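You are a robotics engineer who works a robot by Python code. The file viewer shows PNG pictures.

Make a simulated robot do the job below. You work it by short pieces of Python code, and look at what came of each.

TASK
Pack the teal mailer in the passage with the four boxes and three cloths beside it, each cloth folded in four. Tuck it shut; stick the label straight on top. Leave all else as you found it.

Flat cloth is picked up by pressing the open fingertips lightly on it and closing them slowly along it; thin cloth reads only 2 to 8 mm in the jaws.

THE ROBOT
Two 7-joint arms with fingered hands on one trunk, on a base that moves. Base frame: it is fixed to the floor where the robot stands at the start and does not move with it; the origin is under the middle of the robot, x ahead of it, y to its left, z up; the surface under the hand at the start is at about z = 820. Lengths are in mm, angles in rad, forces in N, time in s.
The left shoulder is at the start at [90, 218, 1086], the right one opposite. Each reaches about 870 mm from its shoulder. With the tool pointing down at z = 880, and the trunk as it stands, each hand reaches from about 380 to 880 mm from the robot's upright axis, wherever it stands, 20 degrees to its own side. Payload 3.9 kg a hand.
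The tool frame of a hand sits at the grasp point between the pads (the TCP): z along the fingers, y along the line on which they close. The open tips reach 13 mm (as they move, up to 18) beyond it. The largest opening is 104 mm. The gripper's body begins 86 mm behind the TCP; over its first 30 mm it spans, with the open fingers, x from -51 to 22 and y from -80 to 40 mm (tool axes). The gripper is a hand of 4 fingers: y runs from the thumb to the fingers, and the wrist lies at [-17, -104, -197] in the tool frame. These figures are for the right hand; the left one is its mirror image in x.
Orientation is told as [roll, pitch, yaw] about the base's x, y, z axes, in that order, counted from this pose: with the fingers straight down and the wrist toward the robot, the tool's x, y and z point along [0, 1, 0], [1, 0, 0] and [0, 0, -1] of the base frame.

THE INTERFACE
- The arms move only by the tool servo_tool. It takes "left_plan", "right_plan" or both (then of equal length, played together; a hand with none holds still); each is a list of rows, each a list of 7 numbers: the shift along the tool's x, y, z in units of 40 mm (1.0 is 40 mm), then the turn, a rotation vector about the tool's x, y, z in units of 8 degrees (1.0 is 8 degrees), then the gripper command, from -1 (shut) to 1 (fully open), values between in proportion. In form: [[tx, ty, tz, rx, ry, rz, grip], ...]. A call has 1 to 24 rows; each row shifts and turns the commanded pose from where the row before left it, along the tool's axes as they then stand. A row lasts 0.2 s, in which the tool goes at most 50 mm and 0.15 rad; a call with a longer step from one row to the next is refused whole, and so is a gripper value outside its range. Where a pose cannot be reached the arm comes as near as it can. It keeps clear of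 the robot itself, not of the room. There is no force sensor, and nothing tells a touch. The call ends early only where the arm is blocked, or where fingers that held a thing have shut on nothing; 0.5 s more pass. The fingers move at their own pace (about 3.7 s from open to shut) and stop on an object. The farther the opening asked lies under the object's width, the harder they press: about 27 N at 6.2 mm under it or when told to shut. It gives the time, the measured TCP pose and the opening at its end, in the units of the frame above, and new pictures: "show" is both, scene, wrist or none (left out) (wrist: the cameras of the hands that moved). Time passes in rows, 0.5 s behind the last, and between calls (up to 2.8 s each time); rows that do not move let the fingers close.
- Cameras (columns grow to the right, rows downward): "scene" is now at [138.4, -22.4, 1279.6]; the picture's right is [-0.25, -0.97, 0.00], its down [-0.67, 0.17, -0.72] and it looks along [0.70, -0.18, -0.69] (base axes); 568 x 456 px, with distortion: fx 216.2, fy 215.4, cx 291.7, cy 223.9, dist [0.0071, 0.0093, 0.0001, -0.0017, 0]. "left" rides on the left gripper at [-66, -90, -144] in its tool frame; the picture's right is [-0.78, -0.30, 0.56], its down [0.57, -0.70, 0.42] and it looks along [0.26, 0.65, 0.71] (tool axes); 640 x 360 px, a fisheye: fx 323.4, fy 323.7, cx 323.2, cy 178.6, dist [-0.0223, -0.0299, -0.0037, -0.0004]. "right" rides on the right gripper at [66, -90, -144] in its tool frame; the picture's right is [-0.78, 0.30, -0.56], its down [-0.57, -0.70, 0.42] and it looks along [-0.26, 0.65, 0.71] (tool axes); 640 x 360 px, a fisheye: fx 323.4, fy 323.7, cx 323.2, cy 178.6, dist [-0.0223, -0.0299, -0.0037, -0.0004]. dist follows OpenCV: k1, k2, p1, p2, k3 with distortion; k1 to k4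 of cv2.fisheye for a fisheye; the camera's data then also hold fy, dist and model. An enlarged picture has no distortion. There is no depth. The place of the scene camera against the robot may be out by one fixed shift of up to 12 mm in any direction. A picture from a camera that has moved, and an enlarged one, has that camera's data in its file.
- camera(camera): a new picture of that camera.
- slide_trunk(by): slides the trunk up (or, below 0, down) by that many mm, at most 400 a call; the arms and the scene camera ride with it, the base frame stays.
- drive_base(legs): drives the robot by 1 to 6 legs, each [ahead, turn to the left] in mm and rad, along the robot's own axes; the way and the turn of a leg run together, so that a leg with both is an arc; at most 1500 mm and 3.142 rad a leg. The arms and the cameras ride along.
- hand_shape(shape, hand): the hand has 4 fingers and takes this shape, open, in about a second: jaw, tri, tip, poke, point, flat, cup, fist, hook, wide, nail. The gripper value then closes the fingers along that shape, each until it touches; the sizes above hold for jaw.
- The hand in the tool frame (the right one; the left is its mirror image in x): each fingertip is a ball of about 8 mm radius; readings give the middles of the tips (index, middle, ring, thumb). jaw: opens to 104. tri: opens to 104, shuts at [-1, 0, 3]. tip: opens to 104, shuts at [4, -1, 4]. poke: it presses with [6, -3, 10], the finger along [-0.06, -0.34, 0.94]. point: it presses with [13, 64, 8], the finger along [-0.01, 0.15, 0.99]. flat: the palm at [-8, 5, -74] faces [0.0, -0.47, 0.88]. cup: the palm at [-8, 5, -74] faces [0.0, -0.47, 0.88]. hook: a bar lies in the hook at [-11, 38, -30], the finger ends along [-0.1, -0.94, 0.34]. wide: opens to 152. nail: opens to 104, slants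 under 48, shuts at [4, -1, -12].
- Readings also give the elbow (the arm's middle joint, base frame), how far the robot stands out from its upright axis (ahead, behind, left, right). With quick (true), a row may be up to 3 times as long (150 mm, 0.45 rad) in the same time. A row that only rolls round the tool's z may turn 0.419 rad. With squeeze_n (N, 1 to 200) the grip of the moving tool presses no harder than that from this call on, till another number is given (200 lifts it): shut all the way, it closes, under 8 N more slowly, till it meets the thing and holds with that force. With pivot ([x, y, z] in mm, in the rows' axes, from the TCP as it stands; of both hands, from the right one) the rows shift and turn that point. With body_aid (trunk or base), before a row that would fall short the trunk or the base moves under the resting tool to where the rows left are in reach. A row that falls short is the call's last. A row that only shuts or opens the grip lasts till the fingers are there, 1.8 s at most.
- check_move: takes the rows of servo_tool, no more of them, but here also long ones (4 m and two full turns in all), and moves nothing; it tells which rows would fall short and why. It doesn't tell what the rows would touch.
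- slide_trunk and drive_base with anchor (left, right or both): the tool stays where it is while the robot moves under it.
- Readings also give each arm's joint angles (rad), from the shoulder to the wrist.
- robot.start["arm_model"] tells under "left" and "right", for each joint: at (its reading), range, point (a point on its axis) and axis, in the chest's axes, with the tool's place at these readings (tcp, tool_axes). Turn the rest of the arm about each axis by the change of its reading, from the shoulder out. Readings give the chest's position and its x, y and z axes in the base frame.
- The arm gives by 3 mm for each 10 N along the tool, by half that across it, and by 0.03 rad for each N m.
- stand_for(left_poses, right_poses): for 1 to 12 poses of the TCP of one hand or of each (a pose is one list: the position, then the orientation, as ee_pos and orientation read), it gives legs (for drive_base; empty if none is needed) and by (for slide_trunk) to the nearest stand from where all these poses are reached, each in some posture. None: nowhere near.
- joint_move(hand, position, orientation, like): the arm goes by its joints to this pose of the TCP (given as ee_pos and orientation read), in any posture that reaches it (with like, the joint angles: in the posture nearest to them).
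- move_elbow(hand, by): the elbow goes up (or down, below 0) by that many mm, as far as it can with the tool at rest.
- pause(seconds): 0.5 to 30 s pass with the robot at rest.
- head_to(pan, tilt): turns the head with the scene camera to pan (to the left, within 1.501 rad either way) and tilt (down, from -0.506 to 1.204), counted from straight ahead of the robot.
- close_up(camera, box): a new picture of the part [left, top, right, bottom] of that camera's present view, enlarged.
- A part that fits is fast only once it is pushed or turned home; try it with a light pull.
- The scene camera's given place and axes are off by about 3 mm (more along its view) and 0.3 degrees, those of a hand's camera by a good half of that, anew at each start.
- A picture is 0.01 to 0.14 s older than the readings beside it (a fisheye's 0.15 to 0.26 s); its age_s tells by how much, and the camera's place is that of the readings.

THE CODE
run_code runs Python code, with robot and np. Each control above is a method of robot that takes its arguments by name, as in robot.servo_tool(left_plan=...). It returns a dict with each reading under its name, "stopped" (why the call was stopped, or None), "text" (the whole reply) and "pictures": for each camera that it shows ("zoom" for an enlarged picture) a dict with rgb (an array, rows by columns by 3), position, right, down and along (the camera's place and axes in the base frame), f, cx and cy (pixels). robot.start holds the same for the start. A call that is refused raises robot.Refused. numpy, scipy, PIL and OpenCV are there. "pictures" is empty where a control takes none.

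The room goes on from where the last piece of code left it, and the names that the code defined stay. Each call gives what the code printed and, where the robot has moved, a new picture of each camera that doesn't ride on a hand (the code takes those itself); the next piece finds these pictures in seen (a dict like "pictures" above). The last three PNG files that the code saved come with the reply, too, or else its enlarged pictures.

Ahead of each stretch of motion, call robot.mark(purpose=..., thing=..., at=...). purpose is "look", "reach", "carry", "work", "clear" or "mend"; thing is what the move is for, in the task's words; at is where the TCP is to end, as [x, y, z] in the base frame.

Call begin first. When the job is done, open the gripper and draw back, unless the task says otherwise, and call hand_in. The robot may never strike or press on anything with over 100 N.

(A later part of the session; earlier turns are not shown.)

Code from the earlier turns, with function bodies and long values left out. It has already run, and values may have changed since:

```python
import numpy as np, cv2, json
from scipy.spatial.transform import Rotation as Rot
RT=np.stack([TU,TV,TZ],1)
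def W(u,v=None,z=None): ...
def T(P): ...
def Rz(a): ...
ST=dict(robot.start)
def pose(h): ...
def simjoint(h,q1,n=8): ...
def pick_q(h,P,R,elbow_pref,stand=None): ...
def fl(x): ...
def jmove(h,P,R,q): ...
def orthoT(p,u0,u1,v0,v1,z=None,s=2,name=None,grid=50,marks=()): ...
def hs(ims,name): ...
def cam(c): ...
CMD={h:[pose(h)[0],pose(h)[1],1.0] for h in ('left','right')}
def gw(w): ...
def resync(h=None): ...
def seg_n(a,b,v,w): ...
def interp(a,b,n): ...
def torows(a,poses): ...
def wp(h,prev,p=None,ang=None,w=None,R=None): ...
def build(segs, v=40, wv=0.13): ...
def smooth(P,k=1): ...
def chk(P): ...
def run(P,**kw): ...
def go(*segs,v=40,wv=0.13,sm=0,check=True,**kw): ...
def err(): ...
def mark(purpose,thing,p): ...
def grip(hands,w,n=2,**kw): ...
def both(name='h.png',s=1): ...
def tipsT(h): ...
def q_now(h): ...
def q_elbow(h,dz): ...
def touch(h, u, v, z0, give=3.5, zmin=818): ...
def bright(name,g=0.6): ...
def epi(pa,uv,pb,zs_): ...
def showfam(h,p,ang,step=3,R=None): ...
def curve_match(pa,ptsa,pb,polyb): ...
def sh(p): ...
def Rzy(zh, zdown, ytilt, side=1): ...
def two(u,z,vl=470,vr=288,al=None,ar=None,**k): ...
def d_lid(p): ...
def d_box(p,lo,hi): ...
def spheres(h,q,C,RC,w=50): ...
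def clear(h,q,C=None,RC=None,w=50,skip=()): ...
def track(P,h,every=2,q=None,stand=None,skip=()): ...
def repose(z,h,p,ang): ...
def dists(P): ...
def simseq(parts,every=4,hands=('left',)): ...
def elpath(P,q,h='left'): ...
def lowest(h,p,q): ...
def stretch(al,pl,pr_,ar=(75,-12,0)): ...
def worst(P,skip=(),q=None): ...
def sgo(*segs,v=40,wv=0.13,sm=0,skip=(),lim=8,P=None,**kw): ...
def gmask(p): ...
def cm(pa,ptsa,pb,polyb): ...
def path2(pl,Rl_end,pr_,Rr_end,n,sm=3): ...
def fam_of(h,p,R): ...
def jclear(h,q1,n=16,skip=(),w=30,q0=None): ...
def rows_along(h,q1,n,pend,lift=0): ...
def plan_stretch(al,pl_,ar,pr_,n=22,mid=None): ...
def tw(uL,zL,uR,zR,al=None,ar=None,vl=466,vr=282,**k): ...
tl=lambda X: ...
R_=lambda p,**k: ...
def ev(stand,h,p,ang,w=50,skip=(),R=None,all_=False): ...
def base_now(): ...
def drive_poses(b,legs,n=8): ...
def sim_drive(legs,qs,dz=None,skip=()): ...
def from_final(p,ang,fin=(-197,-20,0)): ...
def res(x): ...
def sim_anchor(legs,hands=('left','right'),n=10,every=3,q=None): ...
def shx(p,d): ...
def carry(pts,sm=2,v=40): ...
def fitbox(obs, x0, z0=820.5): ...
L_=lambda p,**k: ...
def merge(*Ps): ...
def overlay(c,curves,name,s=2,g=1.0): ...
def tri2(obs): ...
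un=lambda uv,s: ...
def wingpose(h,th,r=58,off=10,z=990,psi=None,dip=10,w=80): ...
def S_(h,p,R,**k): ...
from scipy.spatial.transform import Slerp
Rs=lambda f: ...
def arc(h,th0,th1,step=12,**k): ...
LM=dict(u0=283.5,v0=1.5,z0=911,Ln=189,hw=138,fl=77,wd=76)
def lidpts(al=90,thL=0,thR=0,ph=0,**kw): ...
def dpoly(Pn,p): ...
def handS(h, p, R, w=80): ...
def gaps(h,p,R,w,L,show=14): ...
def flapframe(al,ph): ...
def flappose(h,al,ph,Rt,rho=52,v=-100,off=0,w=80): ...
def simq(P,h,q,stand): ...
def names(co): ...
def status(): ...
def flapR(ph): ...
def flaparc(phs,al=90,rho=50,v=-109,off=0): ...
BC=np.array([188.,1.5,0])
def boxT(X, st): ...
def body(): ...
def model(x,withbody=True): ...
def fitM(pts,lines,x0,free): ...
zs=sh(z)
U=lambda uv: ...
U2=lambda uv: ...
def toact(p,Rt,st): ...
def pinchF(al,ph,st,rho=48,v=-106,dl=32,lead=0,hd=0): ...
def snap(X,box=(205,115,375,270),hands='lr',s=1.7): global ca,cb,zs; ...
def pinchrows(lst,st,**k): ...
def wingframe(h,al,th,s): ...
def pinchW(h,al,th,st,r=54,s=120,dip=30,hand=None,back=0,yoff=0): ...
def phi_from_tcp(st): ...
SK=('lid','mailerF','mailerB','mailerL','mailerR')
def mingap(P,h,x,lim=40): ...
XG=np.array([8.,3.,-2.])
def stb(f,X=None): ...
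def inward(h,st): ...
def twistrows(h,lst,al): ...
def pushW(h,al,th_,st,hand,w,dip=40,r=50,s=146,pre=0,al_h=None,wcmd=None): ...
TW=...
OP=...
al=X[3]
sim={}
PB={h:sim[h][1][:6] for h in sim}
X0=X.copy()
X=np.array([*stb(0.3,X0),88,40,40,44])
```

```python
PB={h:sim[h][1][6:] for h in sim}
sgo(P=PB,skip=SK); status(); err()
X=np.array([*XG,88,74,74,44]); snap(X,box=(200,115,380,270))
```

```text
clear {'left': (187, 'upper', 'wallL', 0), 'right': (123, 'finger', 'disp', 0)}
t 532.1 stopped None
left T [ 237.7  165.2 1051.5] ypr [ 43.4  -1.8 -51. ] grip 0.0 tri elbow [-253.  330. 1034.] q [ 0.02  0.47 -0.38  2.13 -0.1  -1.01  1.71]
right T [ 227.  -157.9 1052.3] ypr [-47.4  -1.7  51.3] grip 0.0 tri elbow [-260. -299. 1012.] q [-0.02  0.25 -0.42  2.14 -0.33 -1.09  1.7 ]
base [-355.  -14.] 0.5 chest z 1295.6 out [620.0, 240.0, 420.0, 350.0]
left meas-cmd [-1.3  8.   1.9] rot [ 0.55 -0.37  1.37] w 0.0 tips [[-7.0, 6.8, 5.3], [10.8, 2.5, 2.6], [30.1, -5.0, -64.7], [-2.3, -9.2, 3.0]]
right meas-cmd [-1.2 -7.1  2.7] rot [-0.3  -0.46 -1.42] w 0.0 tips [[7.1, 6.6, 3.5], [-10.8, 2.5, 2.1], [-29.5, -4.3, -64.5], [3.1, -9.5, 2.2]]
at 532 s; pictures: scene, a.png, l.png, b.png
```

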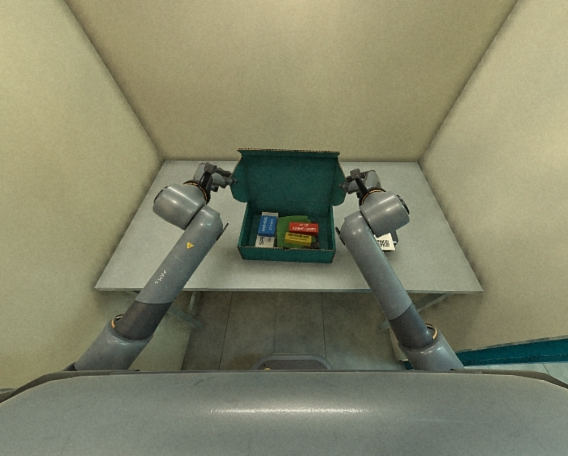

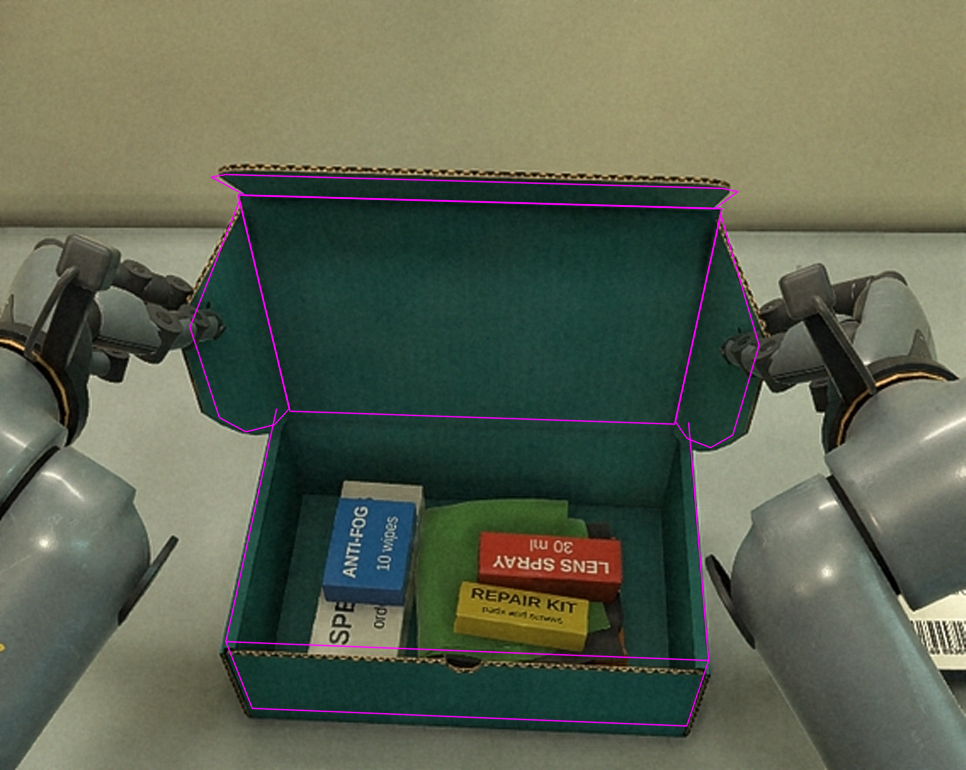

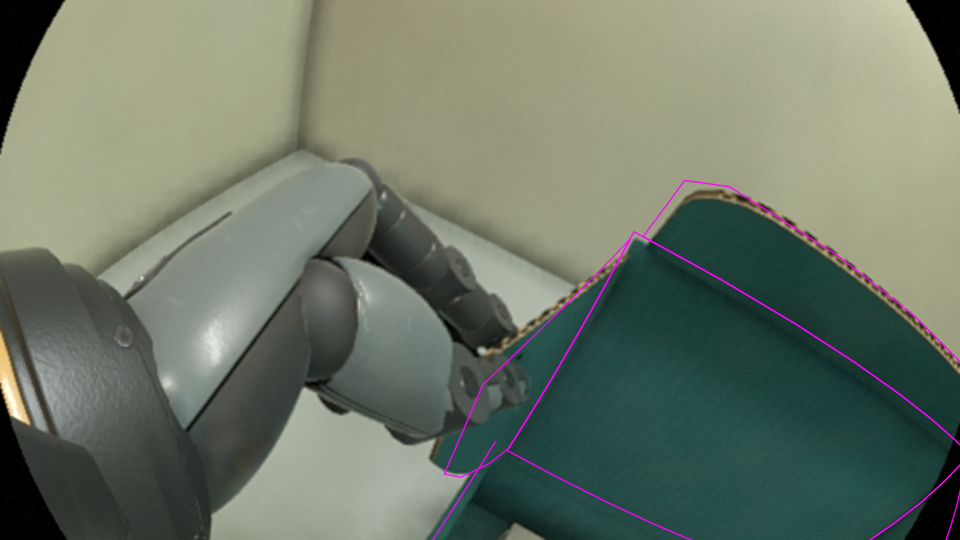

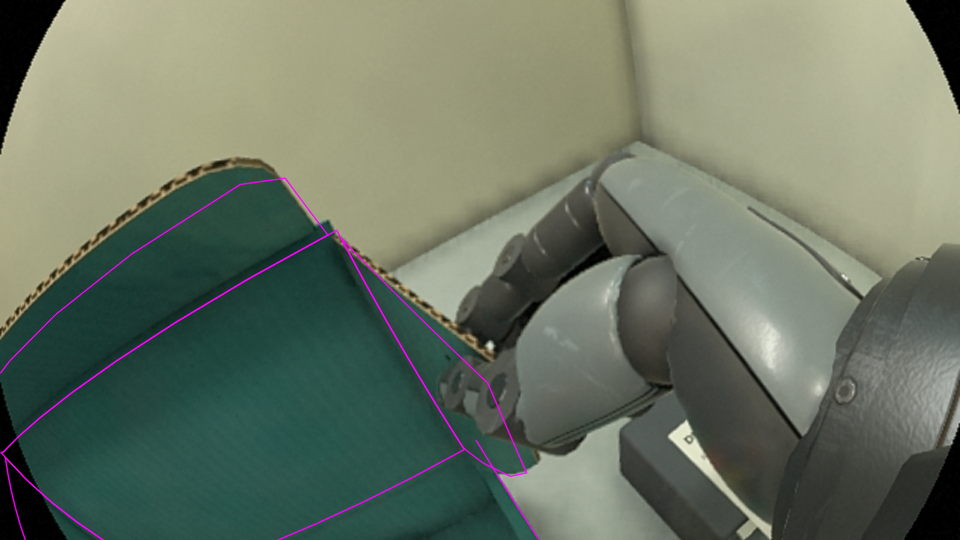

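```python
pts=[(zs,('rim',2),U((710,671))),(zs,('front',2),U((688,735))),(zs,('rim',1),U((223,652))),(zs,('front',1),U((248,716))),(zs,('panel',1),U((240,196))),(zs,('panel',2),U((722,208))),(zs,('L',3),U((201,409))),(zs,('R',3),U((748,430))),(cb,('panel',2),U2((329,222))),(ca,('panel',1),U2((638,238)))]
lines=[(zs,('F',2,3),U((260,168))),(zs,('F',2,3),U((700,182))),(zs,('L',4,5),U((202,272))),(zs,('R',4,5),U((757,300)))]
X=fitM(pts,lines,X,[0,1,2,3,4,5,6])
for h in ('left','right'):
    P_,R__=pose(h); Hh,d,n,e=wingframe(h,X[3],X[4 if h=='left' else 5],0)
    for t in ST[h+'_fingertips']:
        x=(T(P_+R__@np.array(t))-BC-np.array([X[0],X[1],0]))@Rz(np.radians(X[2]))+BC-Hh; print(h,'r %.1f s %.1f n %.1f'%(x@d,x@e,x@n))
overlay(zs,model(X),'a.png',1.7)
```

```text
fit [ 1.   1.6 -1.3 90.7 64.5 68.5 45.4] res [ 1.6 -1.6  1.3 -1.1  2.   0.8  2.7  1.7 -0.7 -0.8 -0.1 -1.7 -0.1  2.4
 -0.6  0.   6.9  3.3 -3.3 -6.7 -1.1  1.   1.5 -0.8]
left r 47.6 s 142.4 n 3.7
left r 61.4 s 130.0 n 4.6
left r 125.1 s 156.5 n 18.5
left r 57.5 s 139.5 n -9.6
right r 50.6 s 144.3 n 3.5
right r 63.2 s 131.0 n 4.8
right r 125.3 s 157.3 n 21.9
right r 59.9 s 141.4 n -10.0
at 532 s; pictures: a.png
```

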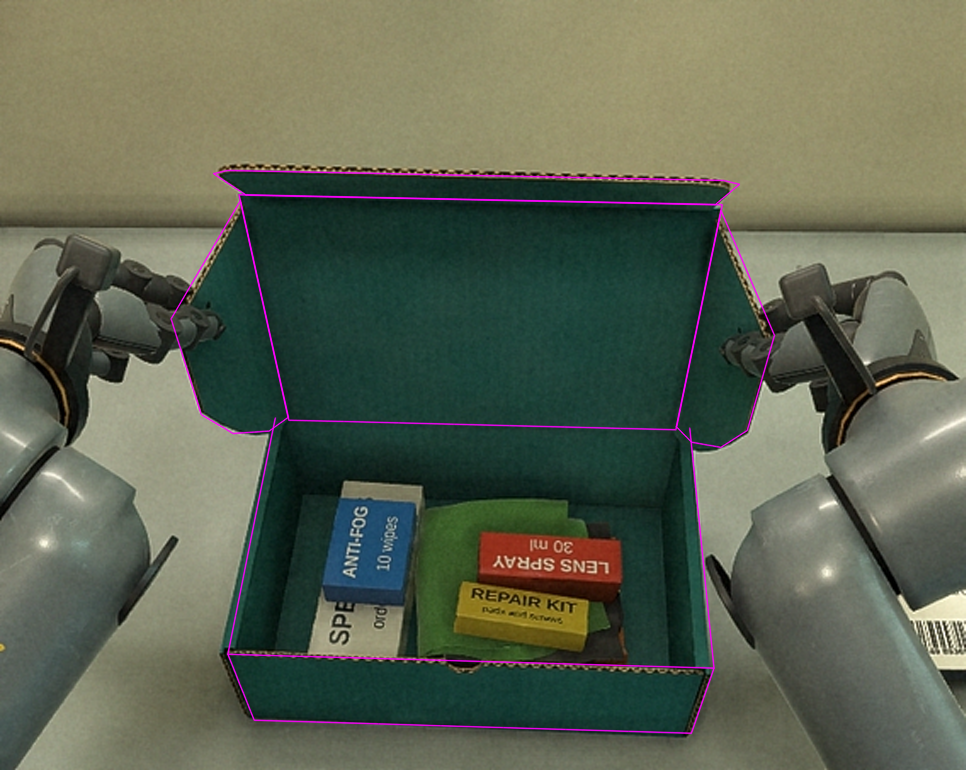

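```python
XG=np.array([2.,2.3,-1.6]); al=89.5
OP=[(70,44,1),(71,44,5),(72,44,10),(74,42,16),(76,39,21),(79,35,27),(82,30,33),(85,24,38),(88,17,44),(90,10,49),(92,4,50),(93,0,50)]
PC={h:[pushW(h,al,t,XG,hh,w,pre=6,r=49,s=144,wcmd=50) for t,hh,w in OP] for h in ('left','right')}
for h in PC: print(h,T(CMD[h][0]).round(1),[T(p[0]).round(0).tolist() for p in PC[h][:3]],T(PC[h][-1][0]).round(0))
mark('work','side wings of the teal mailer',T(PC['right'][-1][0]))
sgo(P=PC,skip=SK); status(); err()
X=np.array([*XG,al,93,93,44]); snap(X,box=(200,115,380,270))
```

```text
left [ 238.9  157.2 1049.6] [[236.0, 162.0, 1051.0], [232.0, 158.0, 1051.0], [230.0, 156.0, 1050.0]] [ 207.  151. 1049.]
right [ 228.2 -150.8 1049.6] [[227.0, -156.0, 1051.0], [224.0, -153.0, 1051.0], [221.0, -150.0, 1050.0]] [ 198. -145. 1049.]
clear {'left': (85, 'upper', 'wallL', 11), 'right': (99, 'upper', 'wallR', 11)}
t 535.0 stopped None
left T [ 206.9  153.  1048.8] ypr [ -1.7  -0.4 -49.9] grip 48.5 tri elbow [-218.  455. 1157.] q [ 0.17  1.07 -0.35  2.07  1.31 -0.66  0.81]
right T [ 199.3 -146.2 1048.9] ypr [-1.9 -0.4 50.2] grip 49.0 tri elbow [-229. -441. 1094.] q [ 0.08  0.81 -0.28  2.15  0.97 -0.82  0.96]
base [-355.  -14.] 0.5 chest z 1296.9 out [630.0, 240.0, 550.0, 510.0]
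left meas-cmd [ 0.1  1.5 -0.2] rot [ 0.1   0.1  -0.11] w 48.5 tips [[-9.7, 30.5, 4.0], [11.0, 32.8, 3.0], [30.0, -7.6, -54.4], [-0.1, -33.7, 2.8]]
right meas-cmd [ 0.9 -1.6 -0.1] rot [ 0.19  0.09 -0.28] w 49.0 tips [[10.4, 29.9, 4.2], [-11.3, 33.3, 4.6], [-30.2, -7.0, -54.0], [0.2, -34.3, 3.2]]
at 535 s; pictures: scene, a.png, l.png, b.png
```

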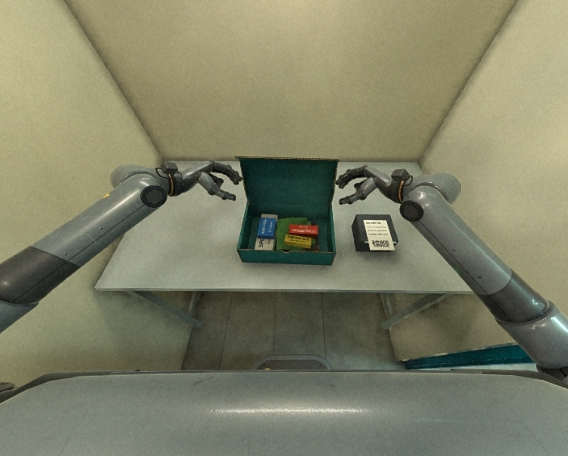

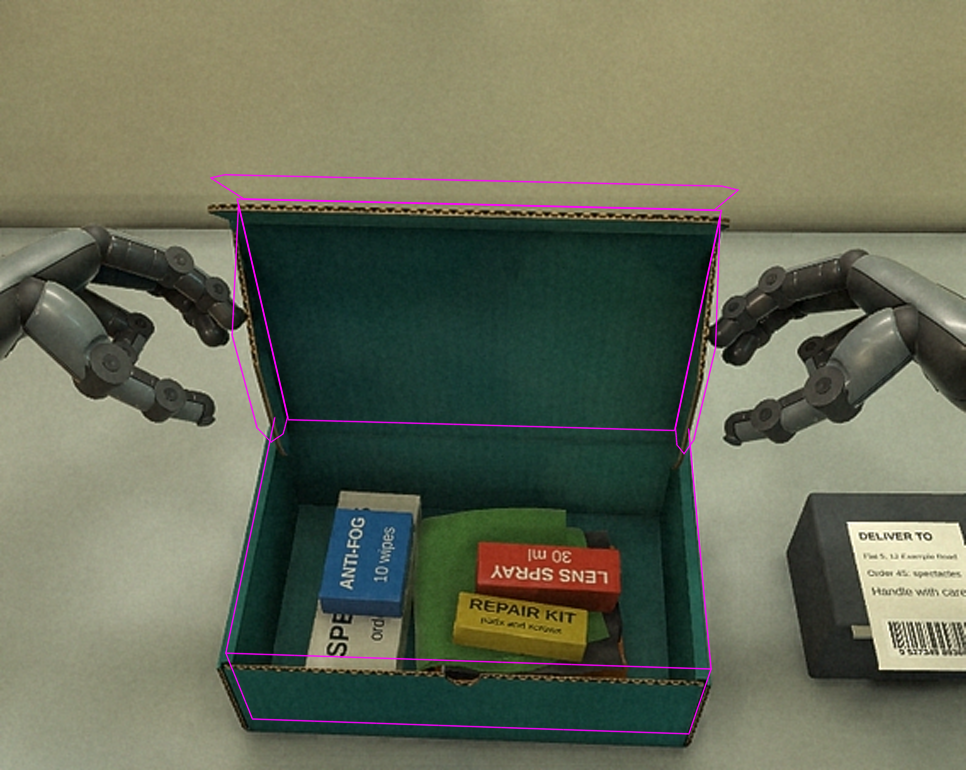

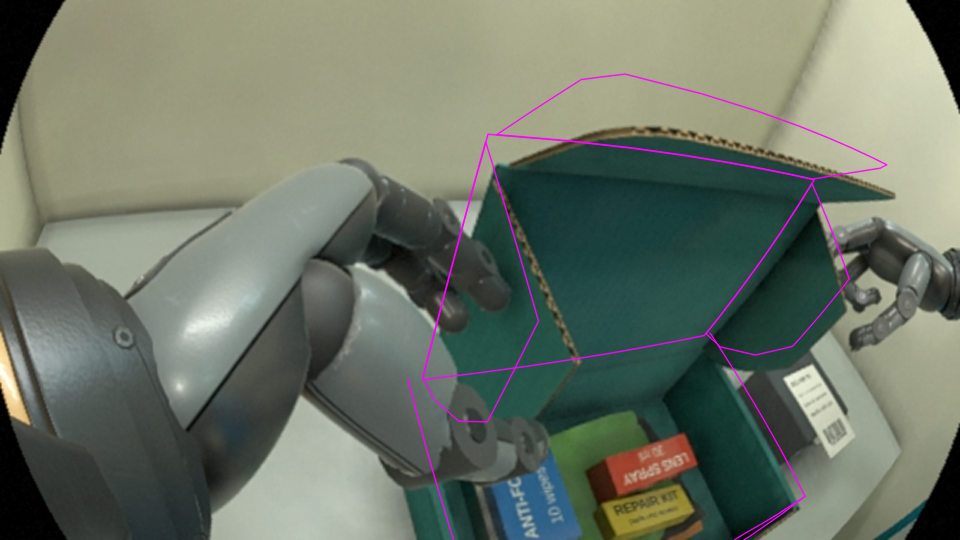

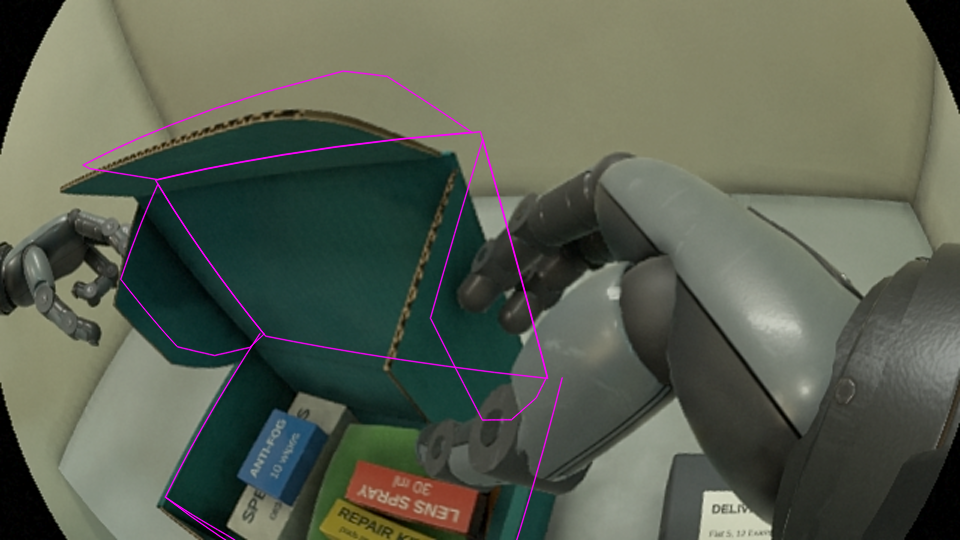

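```python
pts=[(zs,('rim',2),U((710,685))),(zs,('front',2),U((688,745))),(zs,('rim',1),U((221,666))),(zs,('front',1),U((245,729))),(cb,('panel',2),U2((454,152))),(ca,('panel',1),U2((497,166))),(cb,('R',4),U2((388,367))),(ca,('L',4),U2((577,361))),(cb,('L',4),U2((115,305))),(ca,('R',4),U2((845,309))),(cb,('L',3),U2((172,363))),(ca,('R',3),U2((791,367))),(cb,('panel',1),U2((137,198)))]
lines=[(zs,('F',2,3),U((240,208))),(zs,('F',2,3),U((700,221))),(zs,('L',3,4),U((262,380))),(zs,('R',3,4),U((697,400))),(zs,('L',4,5),U((238,260))),(zs,('R',4,5),U((716,260)))]
X=fitM(pts,lines,X,[0,1,2,3,4,5,6])
def tipsonwing(X):
  for h in ('left','right'):
    P_,R__=pose(h); Hh,d,n,e=wingframe(h,X[3],X[4 if h=='left' else 5],0)
    for t in ST[h+'_fingertips'][:2]:
        x=(T(P_+R__@np.array(t))-BC-np.array([X[0],X[1],0]))@Rz(np.radians(X[2]))+BC; print(h,x.round(1),'r %.1f s %.1f n %.1f'%((x-Hh)@d,(x-Hh)@e,(x-Hh)@n))
tipsonwing(X)
overlay(zs,model(X),'a.png',1.7); overlay(ca,model(X),'l.png',1.5,0.8); overlay(cb,model(X),'b.png',1.5,0.8)
```

```text
fit [ -7.6   5.7  -1.5  85.7 103.8  99.4  42.1] res [-1.5 -1.2 -1.5  0.6 -1.6  0.3  0.   1.2  2.   8.3 -0.  -3.7  0.5 -3.6
  0.5  3.6  1.  -2.3  8.5 -5.5  7.2  1.6 -0.9 -1.8 -1.2  0.7 -0.5  0.5
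  4.2  3.2  3.1  0.8]
left [ 241.   138.6 1053.9] r 30.9 s 145.7 n 6.7
left [ 243.4  152.7 1038.7] r 26.3 s 130.3 n 20.1
right [ 241.  -141.6 1054.4] r 30.3 s 146.2 n 10.2
right [ 244.4 -155.2 1037.5] r 25.9 s 129.1 n 23.3
at 535 s; pictures: a.png, l.png, b.png
```

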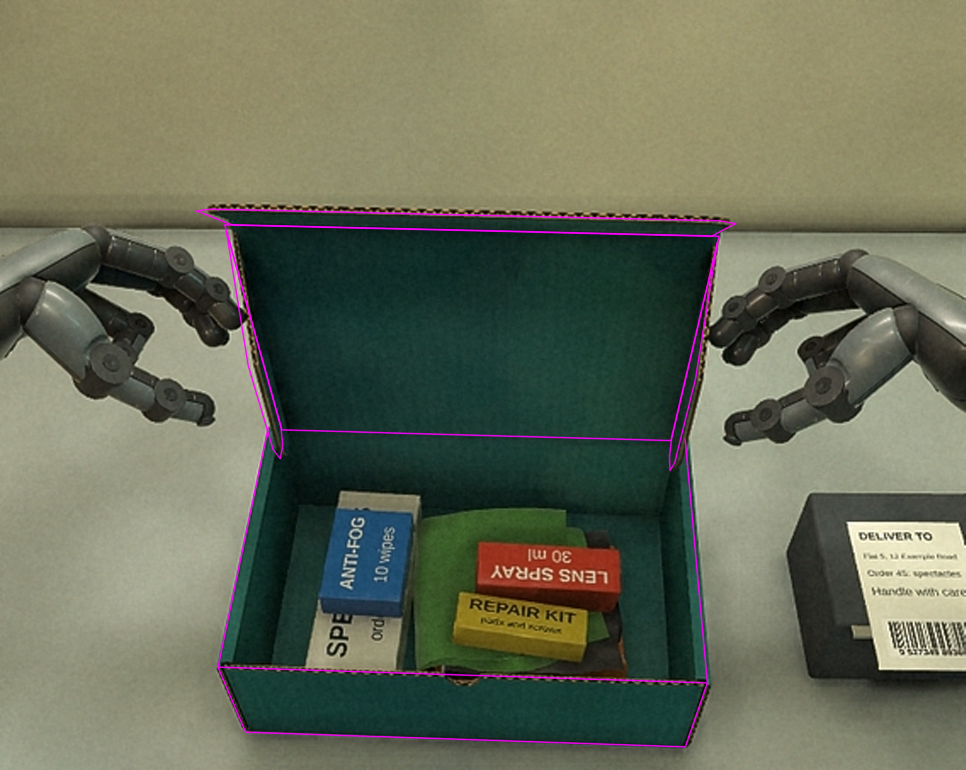

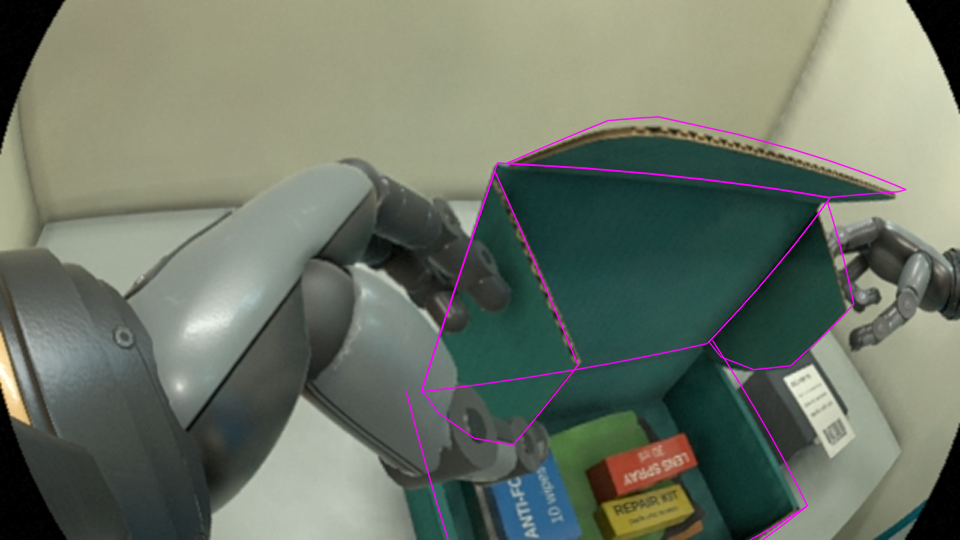

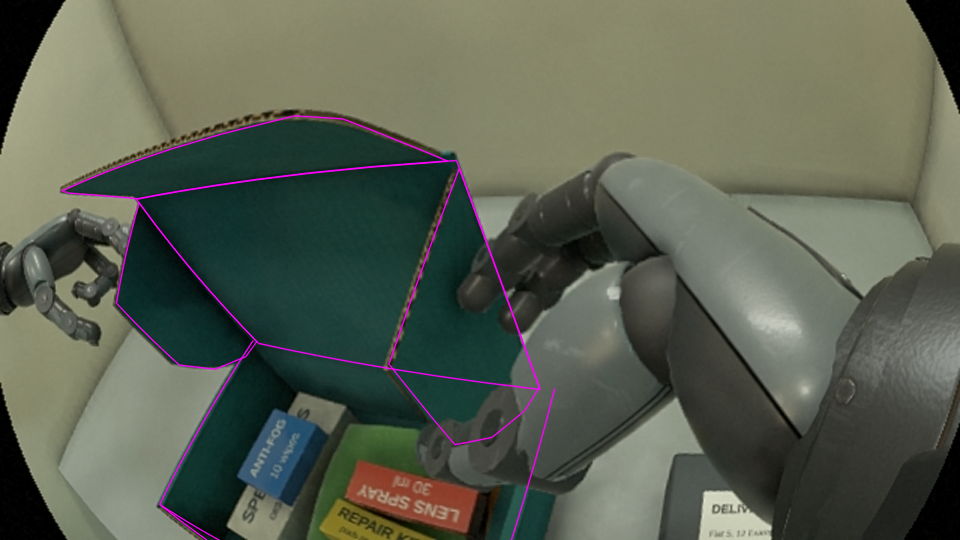

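```python
def inbox(Pt,st): return (np.asarray(Pt)-BC-np.array([st[0],st[1],0]))@Rz(np.radians(st[2]))+BC
def lowerrows(h,st,dals,pre):
    P_,R__=pose(h); x0=inbox(T(P_+R__@np.array(ST[h+'_fingertips'][0])),st); du,dz=LM['u0']-x0[0],x0[2]-LM['z0']; D=np.hypot(du,dz); b=np.arctan2(dz,du); out=[]
    for da,pr in zip(dals,pre):
        bb=b-np.radians(da); x=np.array([LM['u0']-(D-pr)*np.cos(bb),x0[1],LM['z0']+(D-pr)*np.sin(bb)])
        out.append([CMD[h][0]+RT@Rz(np.radians(st[2]))@(x-x0),CMD[h][1],CMD[h][2]])
    return out
dals=[3,8,14,20,26,32]; PD={h:lowerrows(h,X,dals,[1,1.5,2,2,2,2]) for h in ('left','right')}
mark('work','lid of the teal mailer',T(PD['right'][-1][0]))
sgo(P=PD,skip=SK); status(); err()
X[3]-=32; snap(X,box=(200,135,380,280))
```

```text
clear {'left': (77, 'upper', 'wallL', 4), 'right': (95, 'finger', 'disp', 5)}
t 537.6 stopped None
left T [ 136.9  154.5 1004. ] ypr [ -1.7  -0.4 -50. ] grip 49.9 tri elbow [-283.  463. 1158.] q [-0.11  1.11 -0.3   2.22  1.23 -0.53  0.79]
right T [ 130.  -143.1 1003. ] ypr [-1.9 -0.5 50.3] grip 49.4 tri elbow [-303. -440. 1088.] q [-0.18  0.8  -0.29  2.29  0.86 -0.71  0.92]
base [-355.  -14.] 0.5 chest z 1296.7 out [560.0, 240.0, 560.0, 500.0]
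left meas-cmd [-2.1  1.2  0.6] rot [-0.02  0.1  -0.11] w 49.9 tips [[-10.1, 33.0, 3.5], [11.0, 32.8, 3.0], [30.0, -7.6, -54.4], [-0.6, -33.4, 3.1]]
right meas-cmd [-0.5 -0.4 -0.3] rot [ 0.31 -0.02 -0.28] w 49.4 tips [[9.3, 32.3, 4.5], [-11.3, 33.3, 4.6], [-30.2, -7.0, -54.0], [0.2, -34.3, 3.2]]
at 538 s; pictures: scene, a.png, l.png, b.png
```

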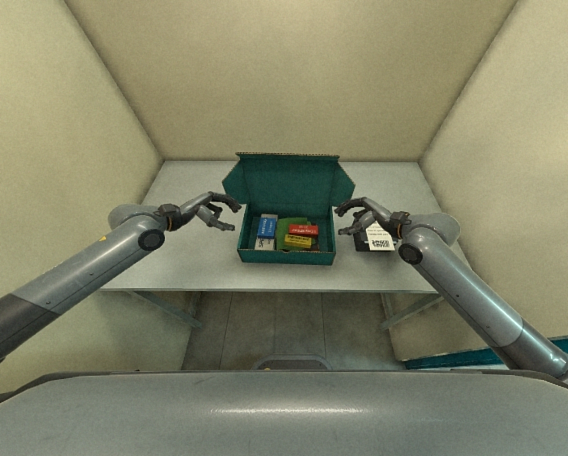

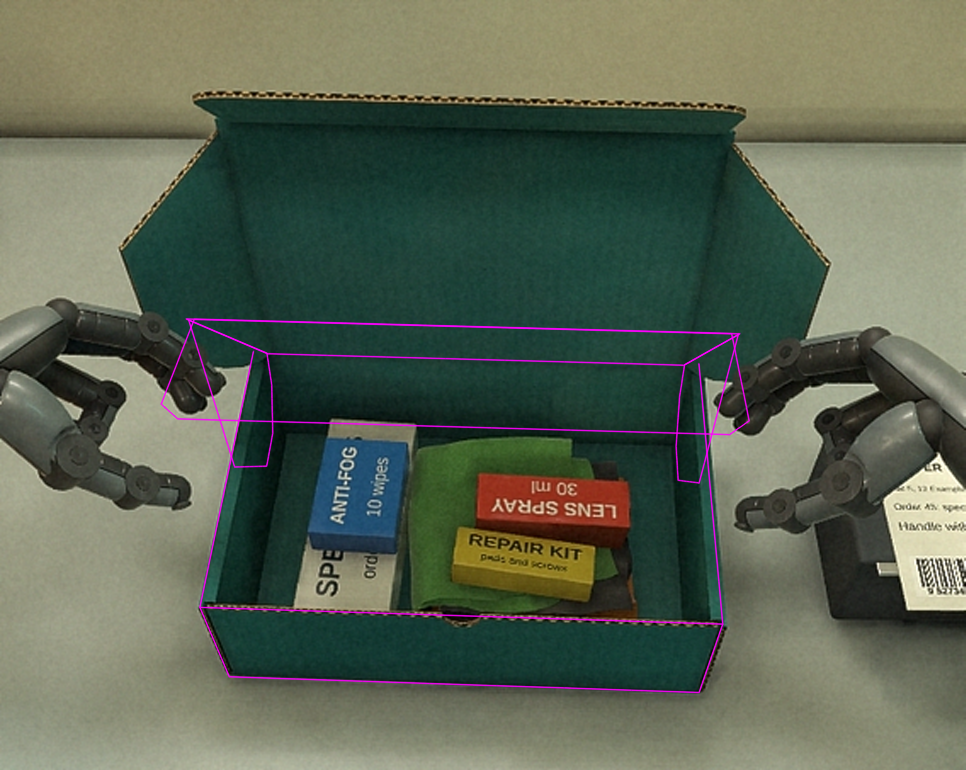

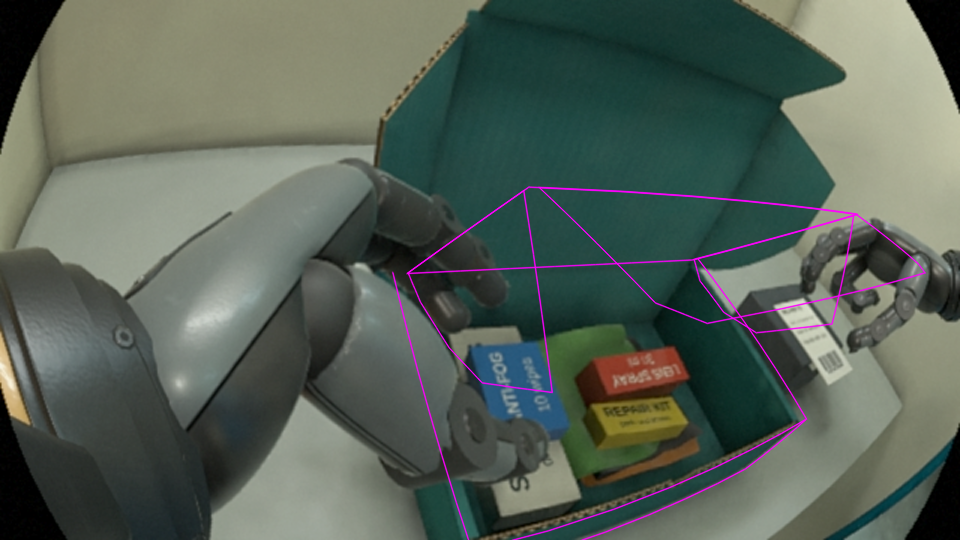

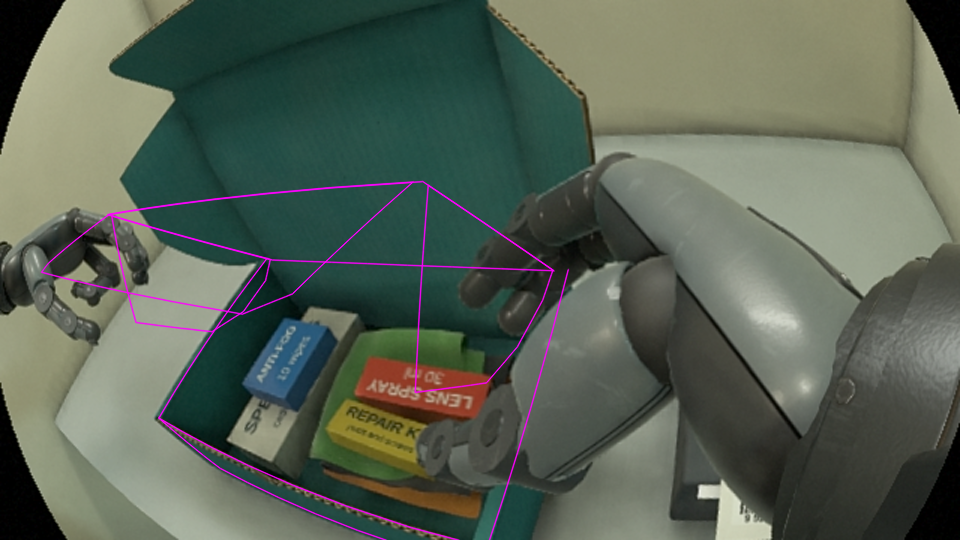

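```python
pts=[(zs,('rim',2),U((725,627))),(zs,('front',2),U((702,691))),(zs,('rim',1),U((200,606))),(zs,('front',1),U((228,676))),(zs,('L',4),U((120,248))),(zs,('R',4),U((829,264))),(ca,('panel',1),U2((469,12))),(ca,('L',4),U2((383,120))),(cb,('R',4),U2((584,96))),(cb,('L',4),U2((121,179))),(ca,('R',4),U2((834,184))),(cb,('panel',1),U2((174,93))),(ca,('panel',2),U2((782,100)))]
lines=[(zs,('F',2,3),U((230,96))),(zs,('F',2,3),U((720,107)))]
X=fitM(pts,lines,[-7.6,5,-1.5,88,48,48,42],[0,1,2,3,4,5,6])
def lidframe(al):
    a=np.radians(al); return np.array([LM['u0'],LM['v0'],LM['z0']]),np.array([-np.cos(a),0,np.sin(a)]),np.array([-np.sin(a),0,-np.cos(a)])
def cornerW(h,al,st,gam=-18,dip=45,beta=0,w=50,sf=122,nf=8,vt=144,dv=0,info=False):
    sg=1 if h=='left' else -1; m=-sg
    Rt=Rot.from_euler('y',-beta,degrees=True).as_matrix()@Rzy(-sg*(90-gam),dip,0,sg)
    O,e,nin=lidframe(al); it=Rt@np.array([m*10.2,w/2+8,4]); tt_=Rt@np.array([0,-w/2-9,3])
    p=O+sf*e-nf*nin-it; p[1]=LM['v0']+sg*(vt+dv)-tt_[1]
    if info: x=p+tt_-O; print('al',al,'index |v| %.0f'%abs((p+it-O)[1]),'thumb r %.0f s %.0f z %.0f'%(x@nin,x@e,x[2]),end=' ')
    p,R=toact(p,Rt,st); return [W(*p),R,gw(w)]
for gam,dip in ((-18,45),(-15,55),(-22,35)):
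    for al,beta in ((88,-5),(60,8),(32,22)):
        c=cornerW('right',al,X,gam,dip,beta,info=True); print(gaps('right',T(c[0]),c[1],50,model([*X[:3],al,93,93,42],False),8))
    for h in ('left','right'):
        B=[cornerW(h,a_,X,gam,dip,np.interp(a_,[32,88],[22,-5])) for a_ in np.linspace(88,32,8)]
        print('  ',h,simq({h:interp(CMD[h],cornerW(h,88,X,gam,dip,-5,dv=60),8)+B},h,q_now(h),None)[1:])
```

```text
fit [-6.7  4.9 -0.9 88.  54.7 50.1 41.2] res [-0.  -3.2 -0.4 -1.2  1.   0.8  1.5  0.5 -0.7  2.3 -1.4 -1.4 -1.  -9.
  0.7 -3.9  0.9  5.1  1.   2.9  5.6 -8.4 -1.8  5.   6.8 -5.6 -0.6  0.6]
al 88 index |v| 116 thumb r 54 s 123 z 121 {'itip-panel': -2.0, 'ttip-R': -1.1, 'mtip-panel': 0.8, 'mtip-R': 3.4, 'finger-panel': 7.3}
al 60 index |v| 116 thumb r 51 s 139 z 95 {'mtip-panel': -3.3, 'itip-panel': -1.9, 'ttip-R': -1.2, 'mtip-R': 0.5}
al 32 index |v| 116 thumb r 45 s 153 z 42 {'mtip-panel': -6.9, 'itip-panel': -1.8, 'ttip-R': -1.5, 'mtip-R': -1.3, 'finger-panel': 6.5, 'finger-R': 6.5, 'thumb-R': 7.9}
   left (True, np.float64(0.36), array([-262.,  445., 1131.]), np.float64(415.0), np.float64(465.0))
   right (True, np.float64(0.28), array([-266., -452., 1101.]), np.float64(427.0), np.float64(462.0))
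al 88 index |v| 118 thumb r 55 s 125 z 123 {'itip-panel': -2.0, 'ttip-R': -1.0, 'mtip-panel': 1.0, 'mtip-R': 1.4, 'finger-panel': 6.5, 'thumb-R': 6.6}
al 60 index |v| 118 thumb r 52 s 141 z 96 {'mtip-panel': -2.3, 'itip-panel': -1.9, 'mtip-R': -1.7, 'ttip-R': -1.1, 'thumb-R': 6.3}
al 32 index |v| 118 thumb r 45 s 155 z 43 {'mtip-panel': -5.4, 'mtip-R': -4.4, 'itip-panel': -1.9, 'ttip-R': -1.4, 'thumb-R': 5.8}
   left (True, np.float64(0.35), array([-272.,  453., 1142.]), np.float64(424.0), np.float64(465.0))
   right (True, np.float64(0.27), array([-281., -445., 1092.]), np.float64(431.0), np.float64(462.0))
al 88 index |v| 113 thumb r 52 s 122 z 120 {'itip-panel': -2.0, 'ttip-R': -1.2, 'mtip-panel': 0.4, 'mtip-R': 7.5}
al 60 index |v| 113 thumb r 50 s 137 z 94 {'mtip-panel': -4.2, 'itip-panel': -1.9, 'ttip-R': -1.3, 'mtip-R': 5.3}
al 32 index |v| 113 thumb r 45 s 151 z 42 {'mtip-panel': -8.4, 'itip-panel': -1.8, 'ttip-R': -1.6, 'mtip-R': 4.4, 'finger-panel': 4.7, 'finger-R': 5.0}
   left (True, np.float64(0.37), array([-246.,  421., 1103.]), np.float64(398.0), np.float64(466.0))
   right (True, np.float64(0.29), array([-252., -431., 1081.]), np.float64(414.0), np.float64(462.0))
at 538 s; pictures: none, as the robot has not moved
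```

```python
def cornerW(h,al,st,gam=-18,dip=45,beta=0,w=50,sf=122,nf=8,vt=139,dv=0,du=0,dz=0):
    sg=1 if h=='left' else -1; m=-sg
    Rt=Rot.from_euler('y',-beta,degrees=True).as_matrix()@Rzy(-sg*(90-gam),dip,0,sg)
    O,e,nin=lidframe(al); its=[Rt@np.array([m*x,w/2+8,4]) for x in (10.2,-11)]; it=its[0]; tt_=Rt@np.array([0,-w/2-9,3])
    ex=max(0,(its[1]-it)@nin)
    p=O+sf*e-(nf+ex)*nin-it; p[1]=LM['v0']+sg*(vt+dv)-tt_[1]
    p,R=toact(p+np.array([du,0,dz]),Rt,st); return [W(*p),R,gw(w)]
for h in ('left','right'):
    e_=RT.T@(pose(h)[0]-CMD[h][0]); print(h,e_.round(1))
CMD['left'][0]=CMD['left'][0]+RT@np.array([-2.0,1.0,0.6])
PE={}
for h in ('left','right'):
    sg=1 if h=='left' else -1
    a_=cornerW(h,88,X,beta=-5,dv=92,du=-75,dz=-12); b_=cornerW(h,88,X,beta=-5,dv=92,du=-15); c_=cornerW(h,88,X,beta=-5,dv=55,du=9)
    d_=[cornerW(h,88,X,beta=-5,dv=dv,du=du) for dv,du in ((40,7),(27,5),(16,3),(7,2),(0,1))]
    PE[h]=smooth(build([S_(h,T(a_[0]),Slerp([0,1],Rot.from_matrix([CMD[h][1],a_[1]]))(0.7).as_matrix()),S_(h,T(b_[0]),b_[1]),S_(h,T(c_[0]),c_[1],v=25)]),1)[h]
    print(h,mingap(PE,h,X)); PE[h]+=d_
print({h:len(PE[h]) for h in PE}); print(worst(PE,SK)); print(chk(merge(PE)))
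```

```text
left [-2.1  1.2  0.6]
right [-0.5 -0.4 -0.3]
left [('finger-L', 3.8), ('finger-L', 4.9), ('itip-L', 7.8), ('itip-L', 23.2), ('itip-L', 32.7), ('ttip-L', 21.5), ('ttip-L', 10.8)]
right [('finger-R', 8.7), ('finger-R', 5.6), ('itip-R', 4.0), ('itip-R', 17.8), ('itip-R', 29.0), ('ttip-R', 16.1), ('ttip-R', 5.3)]
{'left': 12, 'right': 12}
{'left': (65, 'upper', 'wallL', 0), 'right': (58, 'upper', 'wallR', 2)}
every row is in reach
at 538 s; pictures: scene
```

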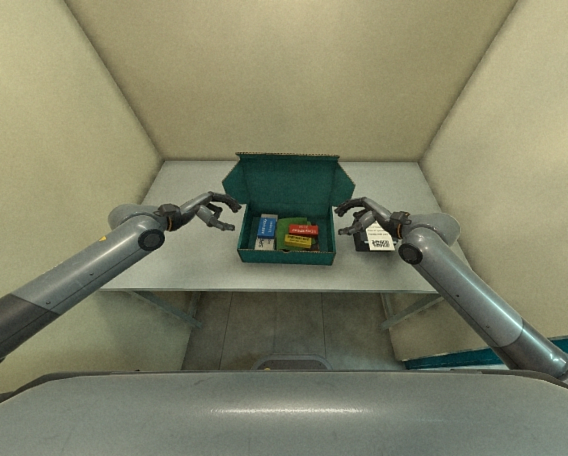

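```python
PE={}
for h in ('left','right'):
    a_=cornerW(h,88,X,beta=-5,dv=92,du=-112,dz=-22); b_=cornerW(h,88,X,beta=-5,dv=95,du=-30); c_=cornerW(h,88,X,beta=-5,dv=57,du=9)
    d_=[cornerW(h,88,X,beta=-5,dv=dv,du=du) for dv,du in ((40,7),(27,5),(16,3),(7,2),(0,1))]
    PE[h]=smooth(build([S_(h,T(a_[0]),Slerp([0,1],Rot.from_matrix([CMD[h][1],a_[1]]))(0.5).as_matrix(),n=2),S_(h,T(b_[0]),b_[1],n=3),S_(h,T(c_[0]),c_[1],n=3)]),1)[h]
    print(h,mingap(PE,h,X)); PE[h]+=d_
mark('mend','side wings of the teal mailer',T(PE['right'][-1][0]))
sgo(P=merge(PE),skip=SK); status(); err()
X[4]=X[5]=96; snap(X,box=(200,135,380,280))
```

```text
left [('finger-L', 18.7), ('finger-L', 27.6), ('itip-L', 18.9), ('itip-L', 18.1), ('itip-L', 28.0), ('itip-L', 30.0), ('ttip-L', 17.5), ('ttip-L', 12.4)]
right [('finger-R', 22.0), ('finger-R', 27.7), ('itip-R', 17.2), ('itip-R', 12.3), ('itip-R', 23.2), ('ttip-R', 26.6), ('ttip-R', 12.2), ('ttip-R', 6.8)]
clear {'left': (60, 'upper', 'wallL', 0), 'right': (50, 'upper', 'wallR', 1)}
t 540.7 stopped None
left T [ 255.6  136.7 1032.1] ypr [-18.8   4.8 -46.4] grip 51.1 tri elbow [-122.  411. 1160.] q [ 0.56  0.9  -0.48  1.63  1.65 -1.    0.35]
right T [ 250.6 -126.6 1031.2] ypr [17.1  4.7 46.6] grip 49.4 tri elbow [-123. -426. 1134.] q [ 0.5   0.82 -0.44  1.73  1.46 -0.99  0.5 ]
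base [-355.  -14.] 0.5 chest z 1296.9 out [690.0, 240.0, 510.0, 490.0]
left meas-cmd [0.4 0.9 0.8] rot [0.15 0.01 0.2 ] w 51.1 tips [[-10.1, 33.0, 3.5], [11.0, 32.8, 3.0], [30.0, -7.6, -54.4], [0.1, -33.3, 3.0]]
right meas-cmd [-0.3 -1.3 -0.1] rot [ 0.05 -0.04 -0.05] w 49.4 tips [[9.3, 32.3, 4.5], [-11.3, 33.3, 4.6], [-30.2, -7.0, -54.0], [-1.6, -34.2, 3.6]]
at 541 s; pictures: scene, a.png, l.png, b.png
```

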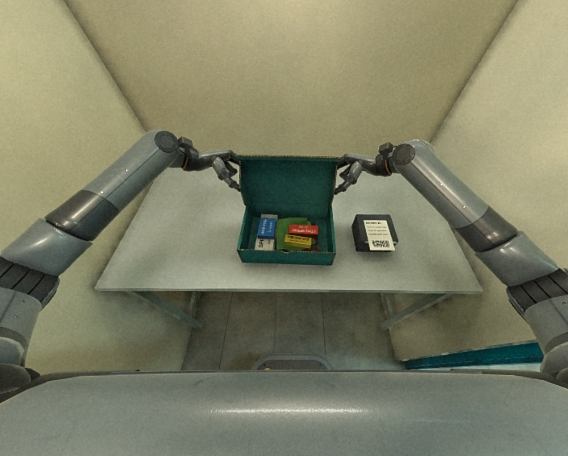

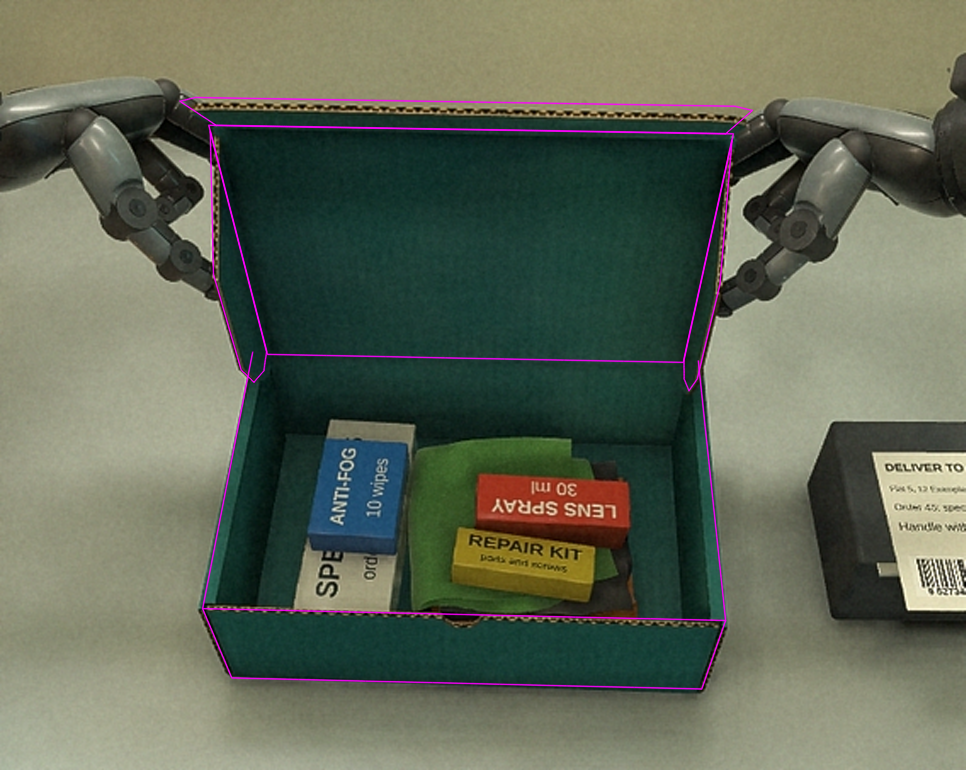

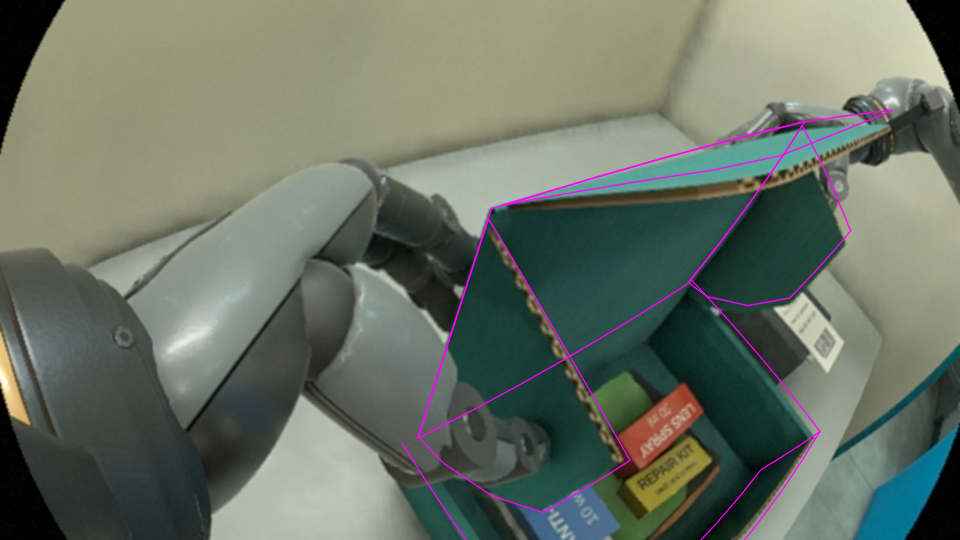

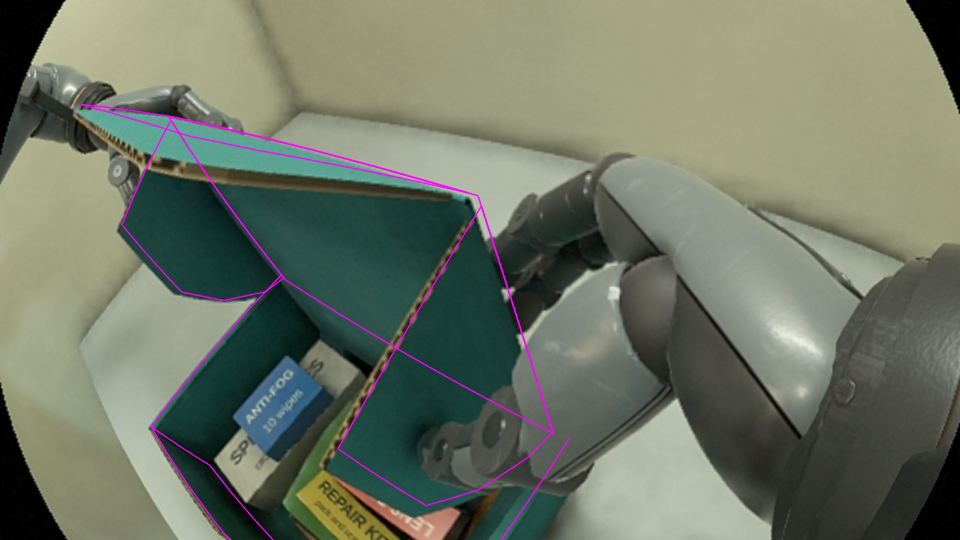

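```python
def lowrows(als):
    return {h:[cornerW(h,a_,X,beta=np.interp(a_,[32,88],[22,-5]),sf=np.interp(a_,[32,60,88],[118,119,122]),nf=7) for a_ in als] for h in ('left','right')}
PF=lowrows([85,80,74,68,62,56])
mark('work','lid of the teal mailer',T(PF['right'][-1][0]))
sgo(P=PF,skip=SK); status(); err()
X[3]=57; snap(X,box=(200,150,380,290))
```

```text
clear {'left': (98, 'upper', 'wallL', 5), 'right': (89, 'upper', 'wallR', 5)}
t 542.5 stopped None
left T [ 192.8  137.8 1007. ] ypr [-19.1 -10.1 -42. ] grip 49.4 tri elbow [-207.  444. 1143.] q [ 0.22  1.01 -0.39  1.96  1.57 -0.69  0.21]
right T [ 187.7 -125.3 1005.7] ypr [ 17.2 -10.2  41.8] grip 50.6 tri elbow [-207. -455. 1115.] q [ 0.17  0.9  -0.41  2.05  1.28 -0.69  0.42]
base [-355.  -14.] 0.5 chest z 1295.6 out [620.0, 240.0, 540.0, 520.0]
left meas-cmd [0.1 1.  2. ] rot [-0.29 -0.08  0.1 ] w 49.4 tips [[-10.0, 33.3, 5.1], [10.8, 32.4, 3.5], [30.0, -7.6, -54.4], [0.1, -33.3, 3.0]]
right meas-cmd [-0.7 -1.   0.7] rot [ 0.11 -0.27 -0.15] w 50.6 tips [[9.5, 32.7, 4.3], [-11.3, 33.3, 4.6], [-30.2, -7.0, -54.0], [2.0, -34.0, 4.2]]
at 543 s; pictures: scene, a.png, l.png, b.png
```

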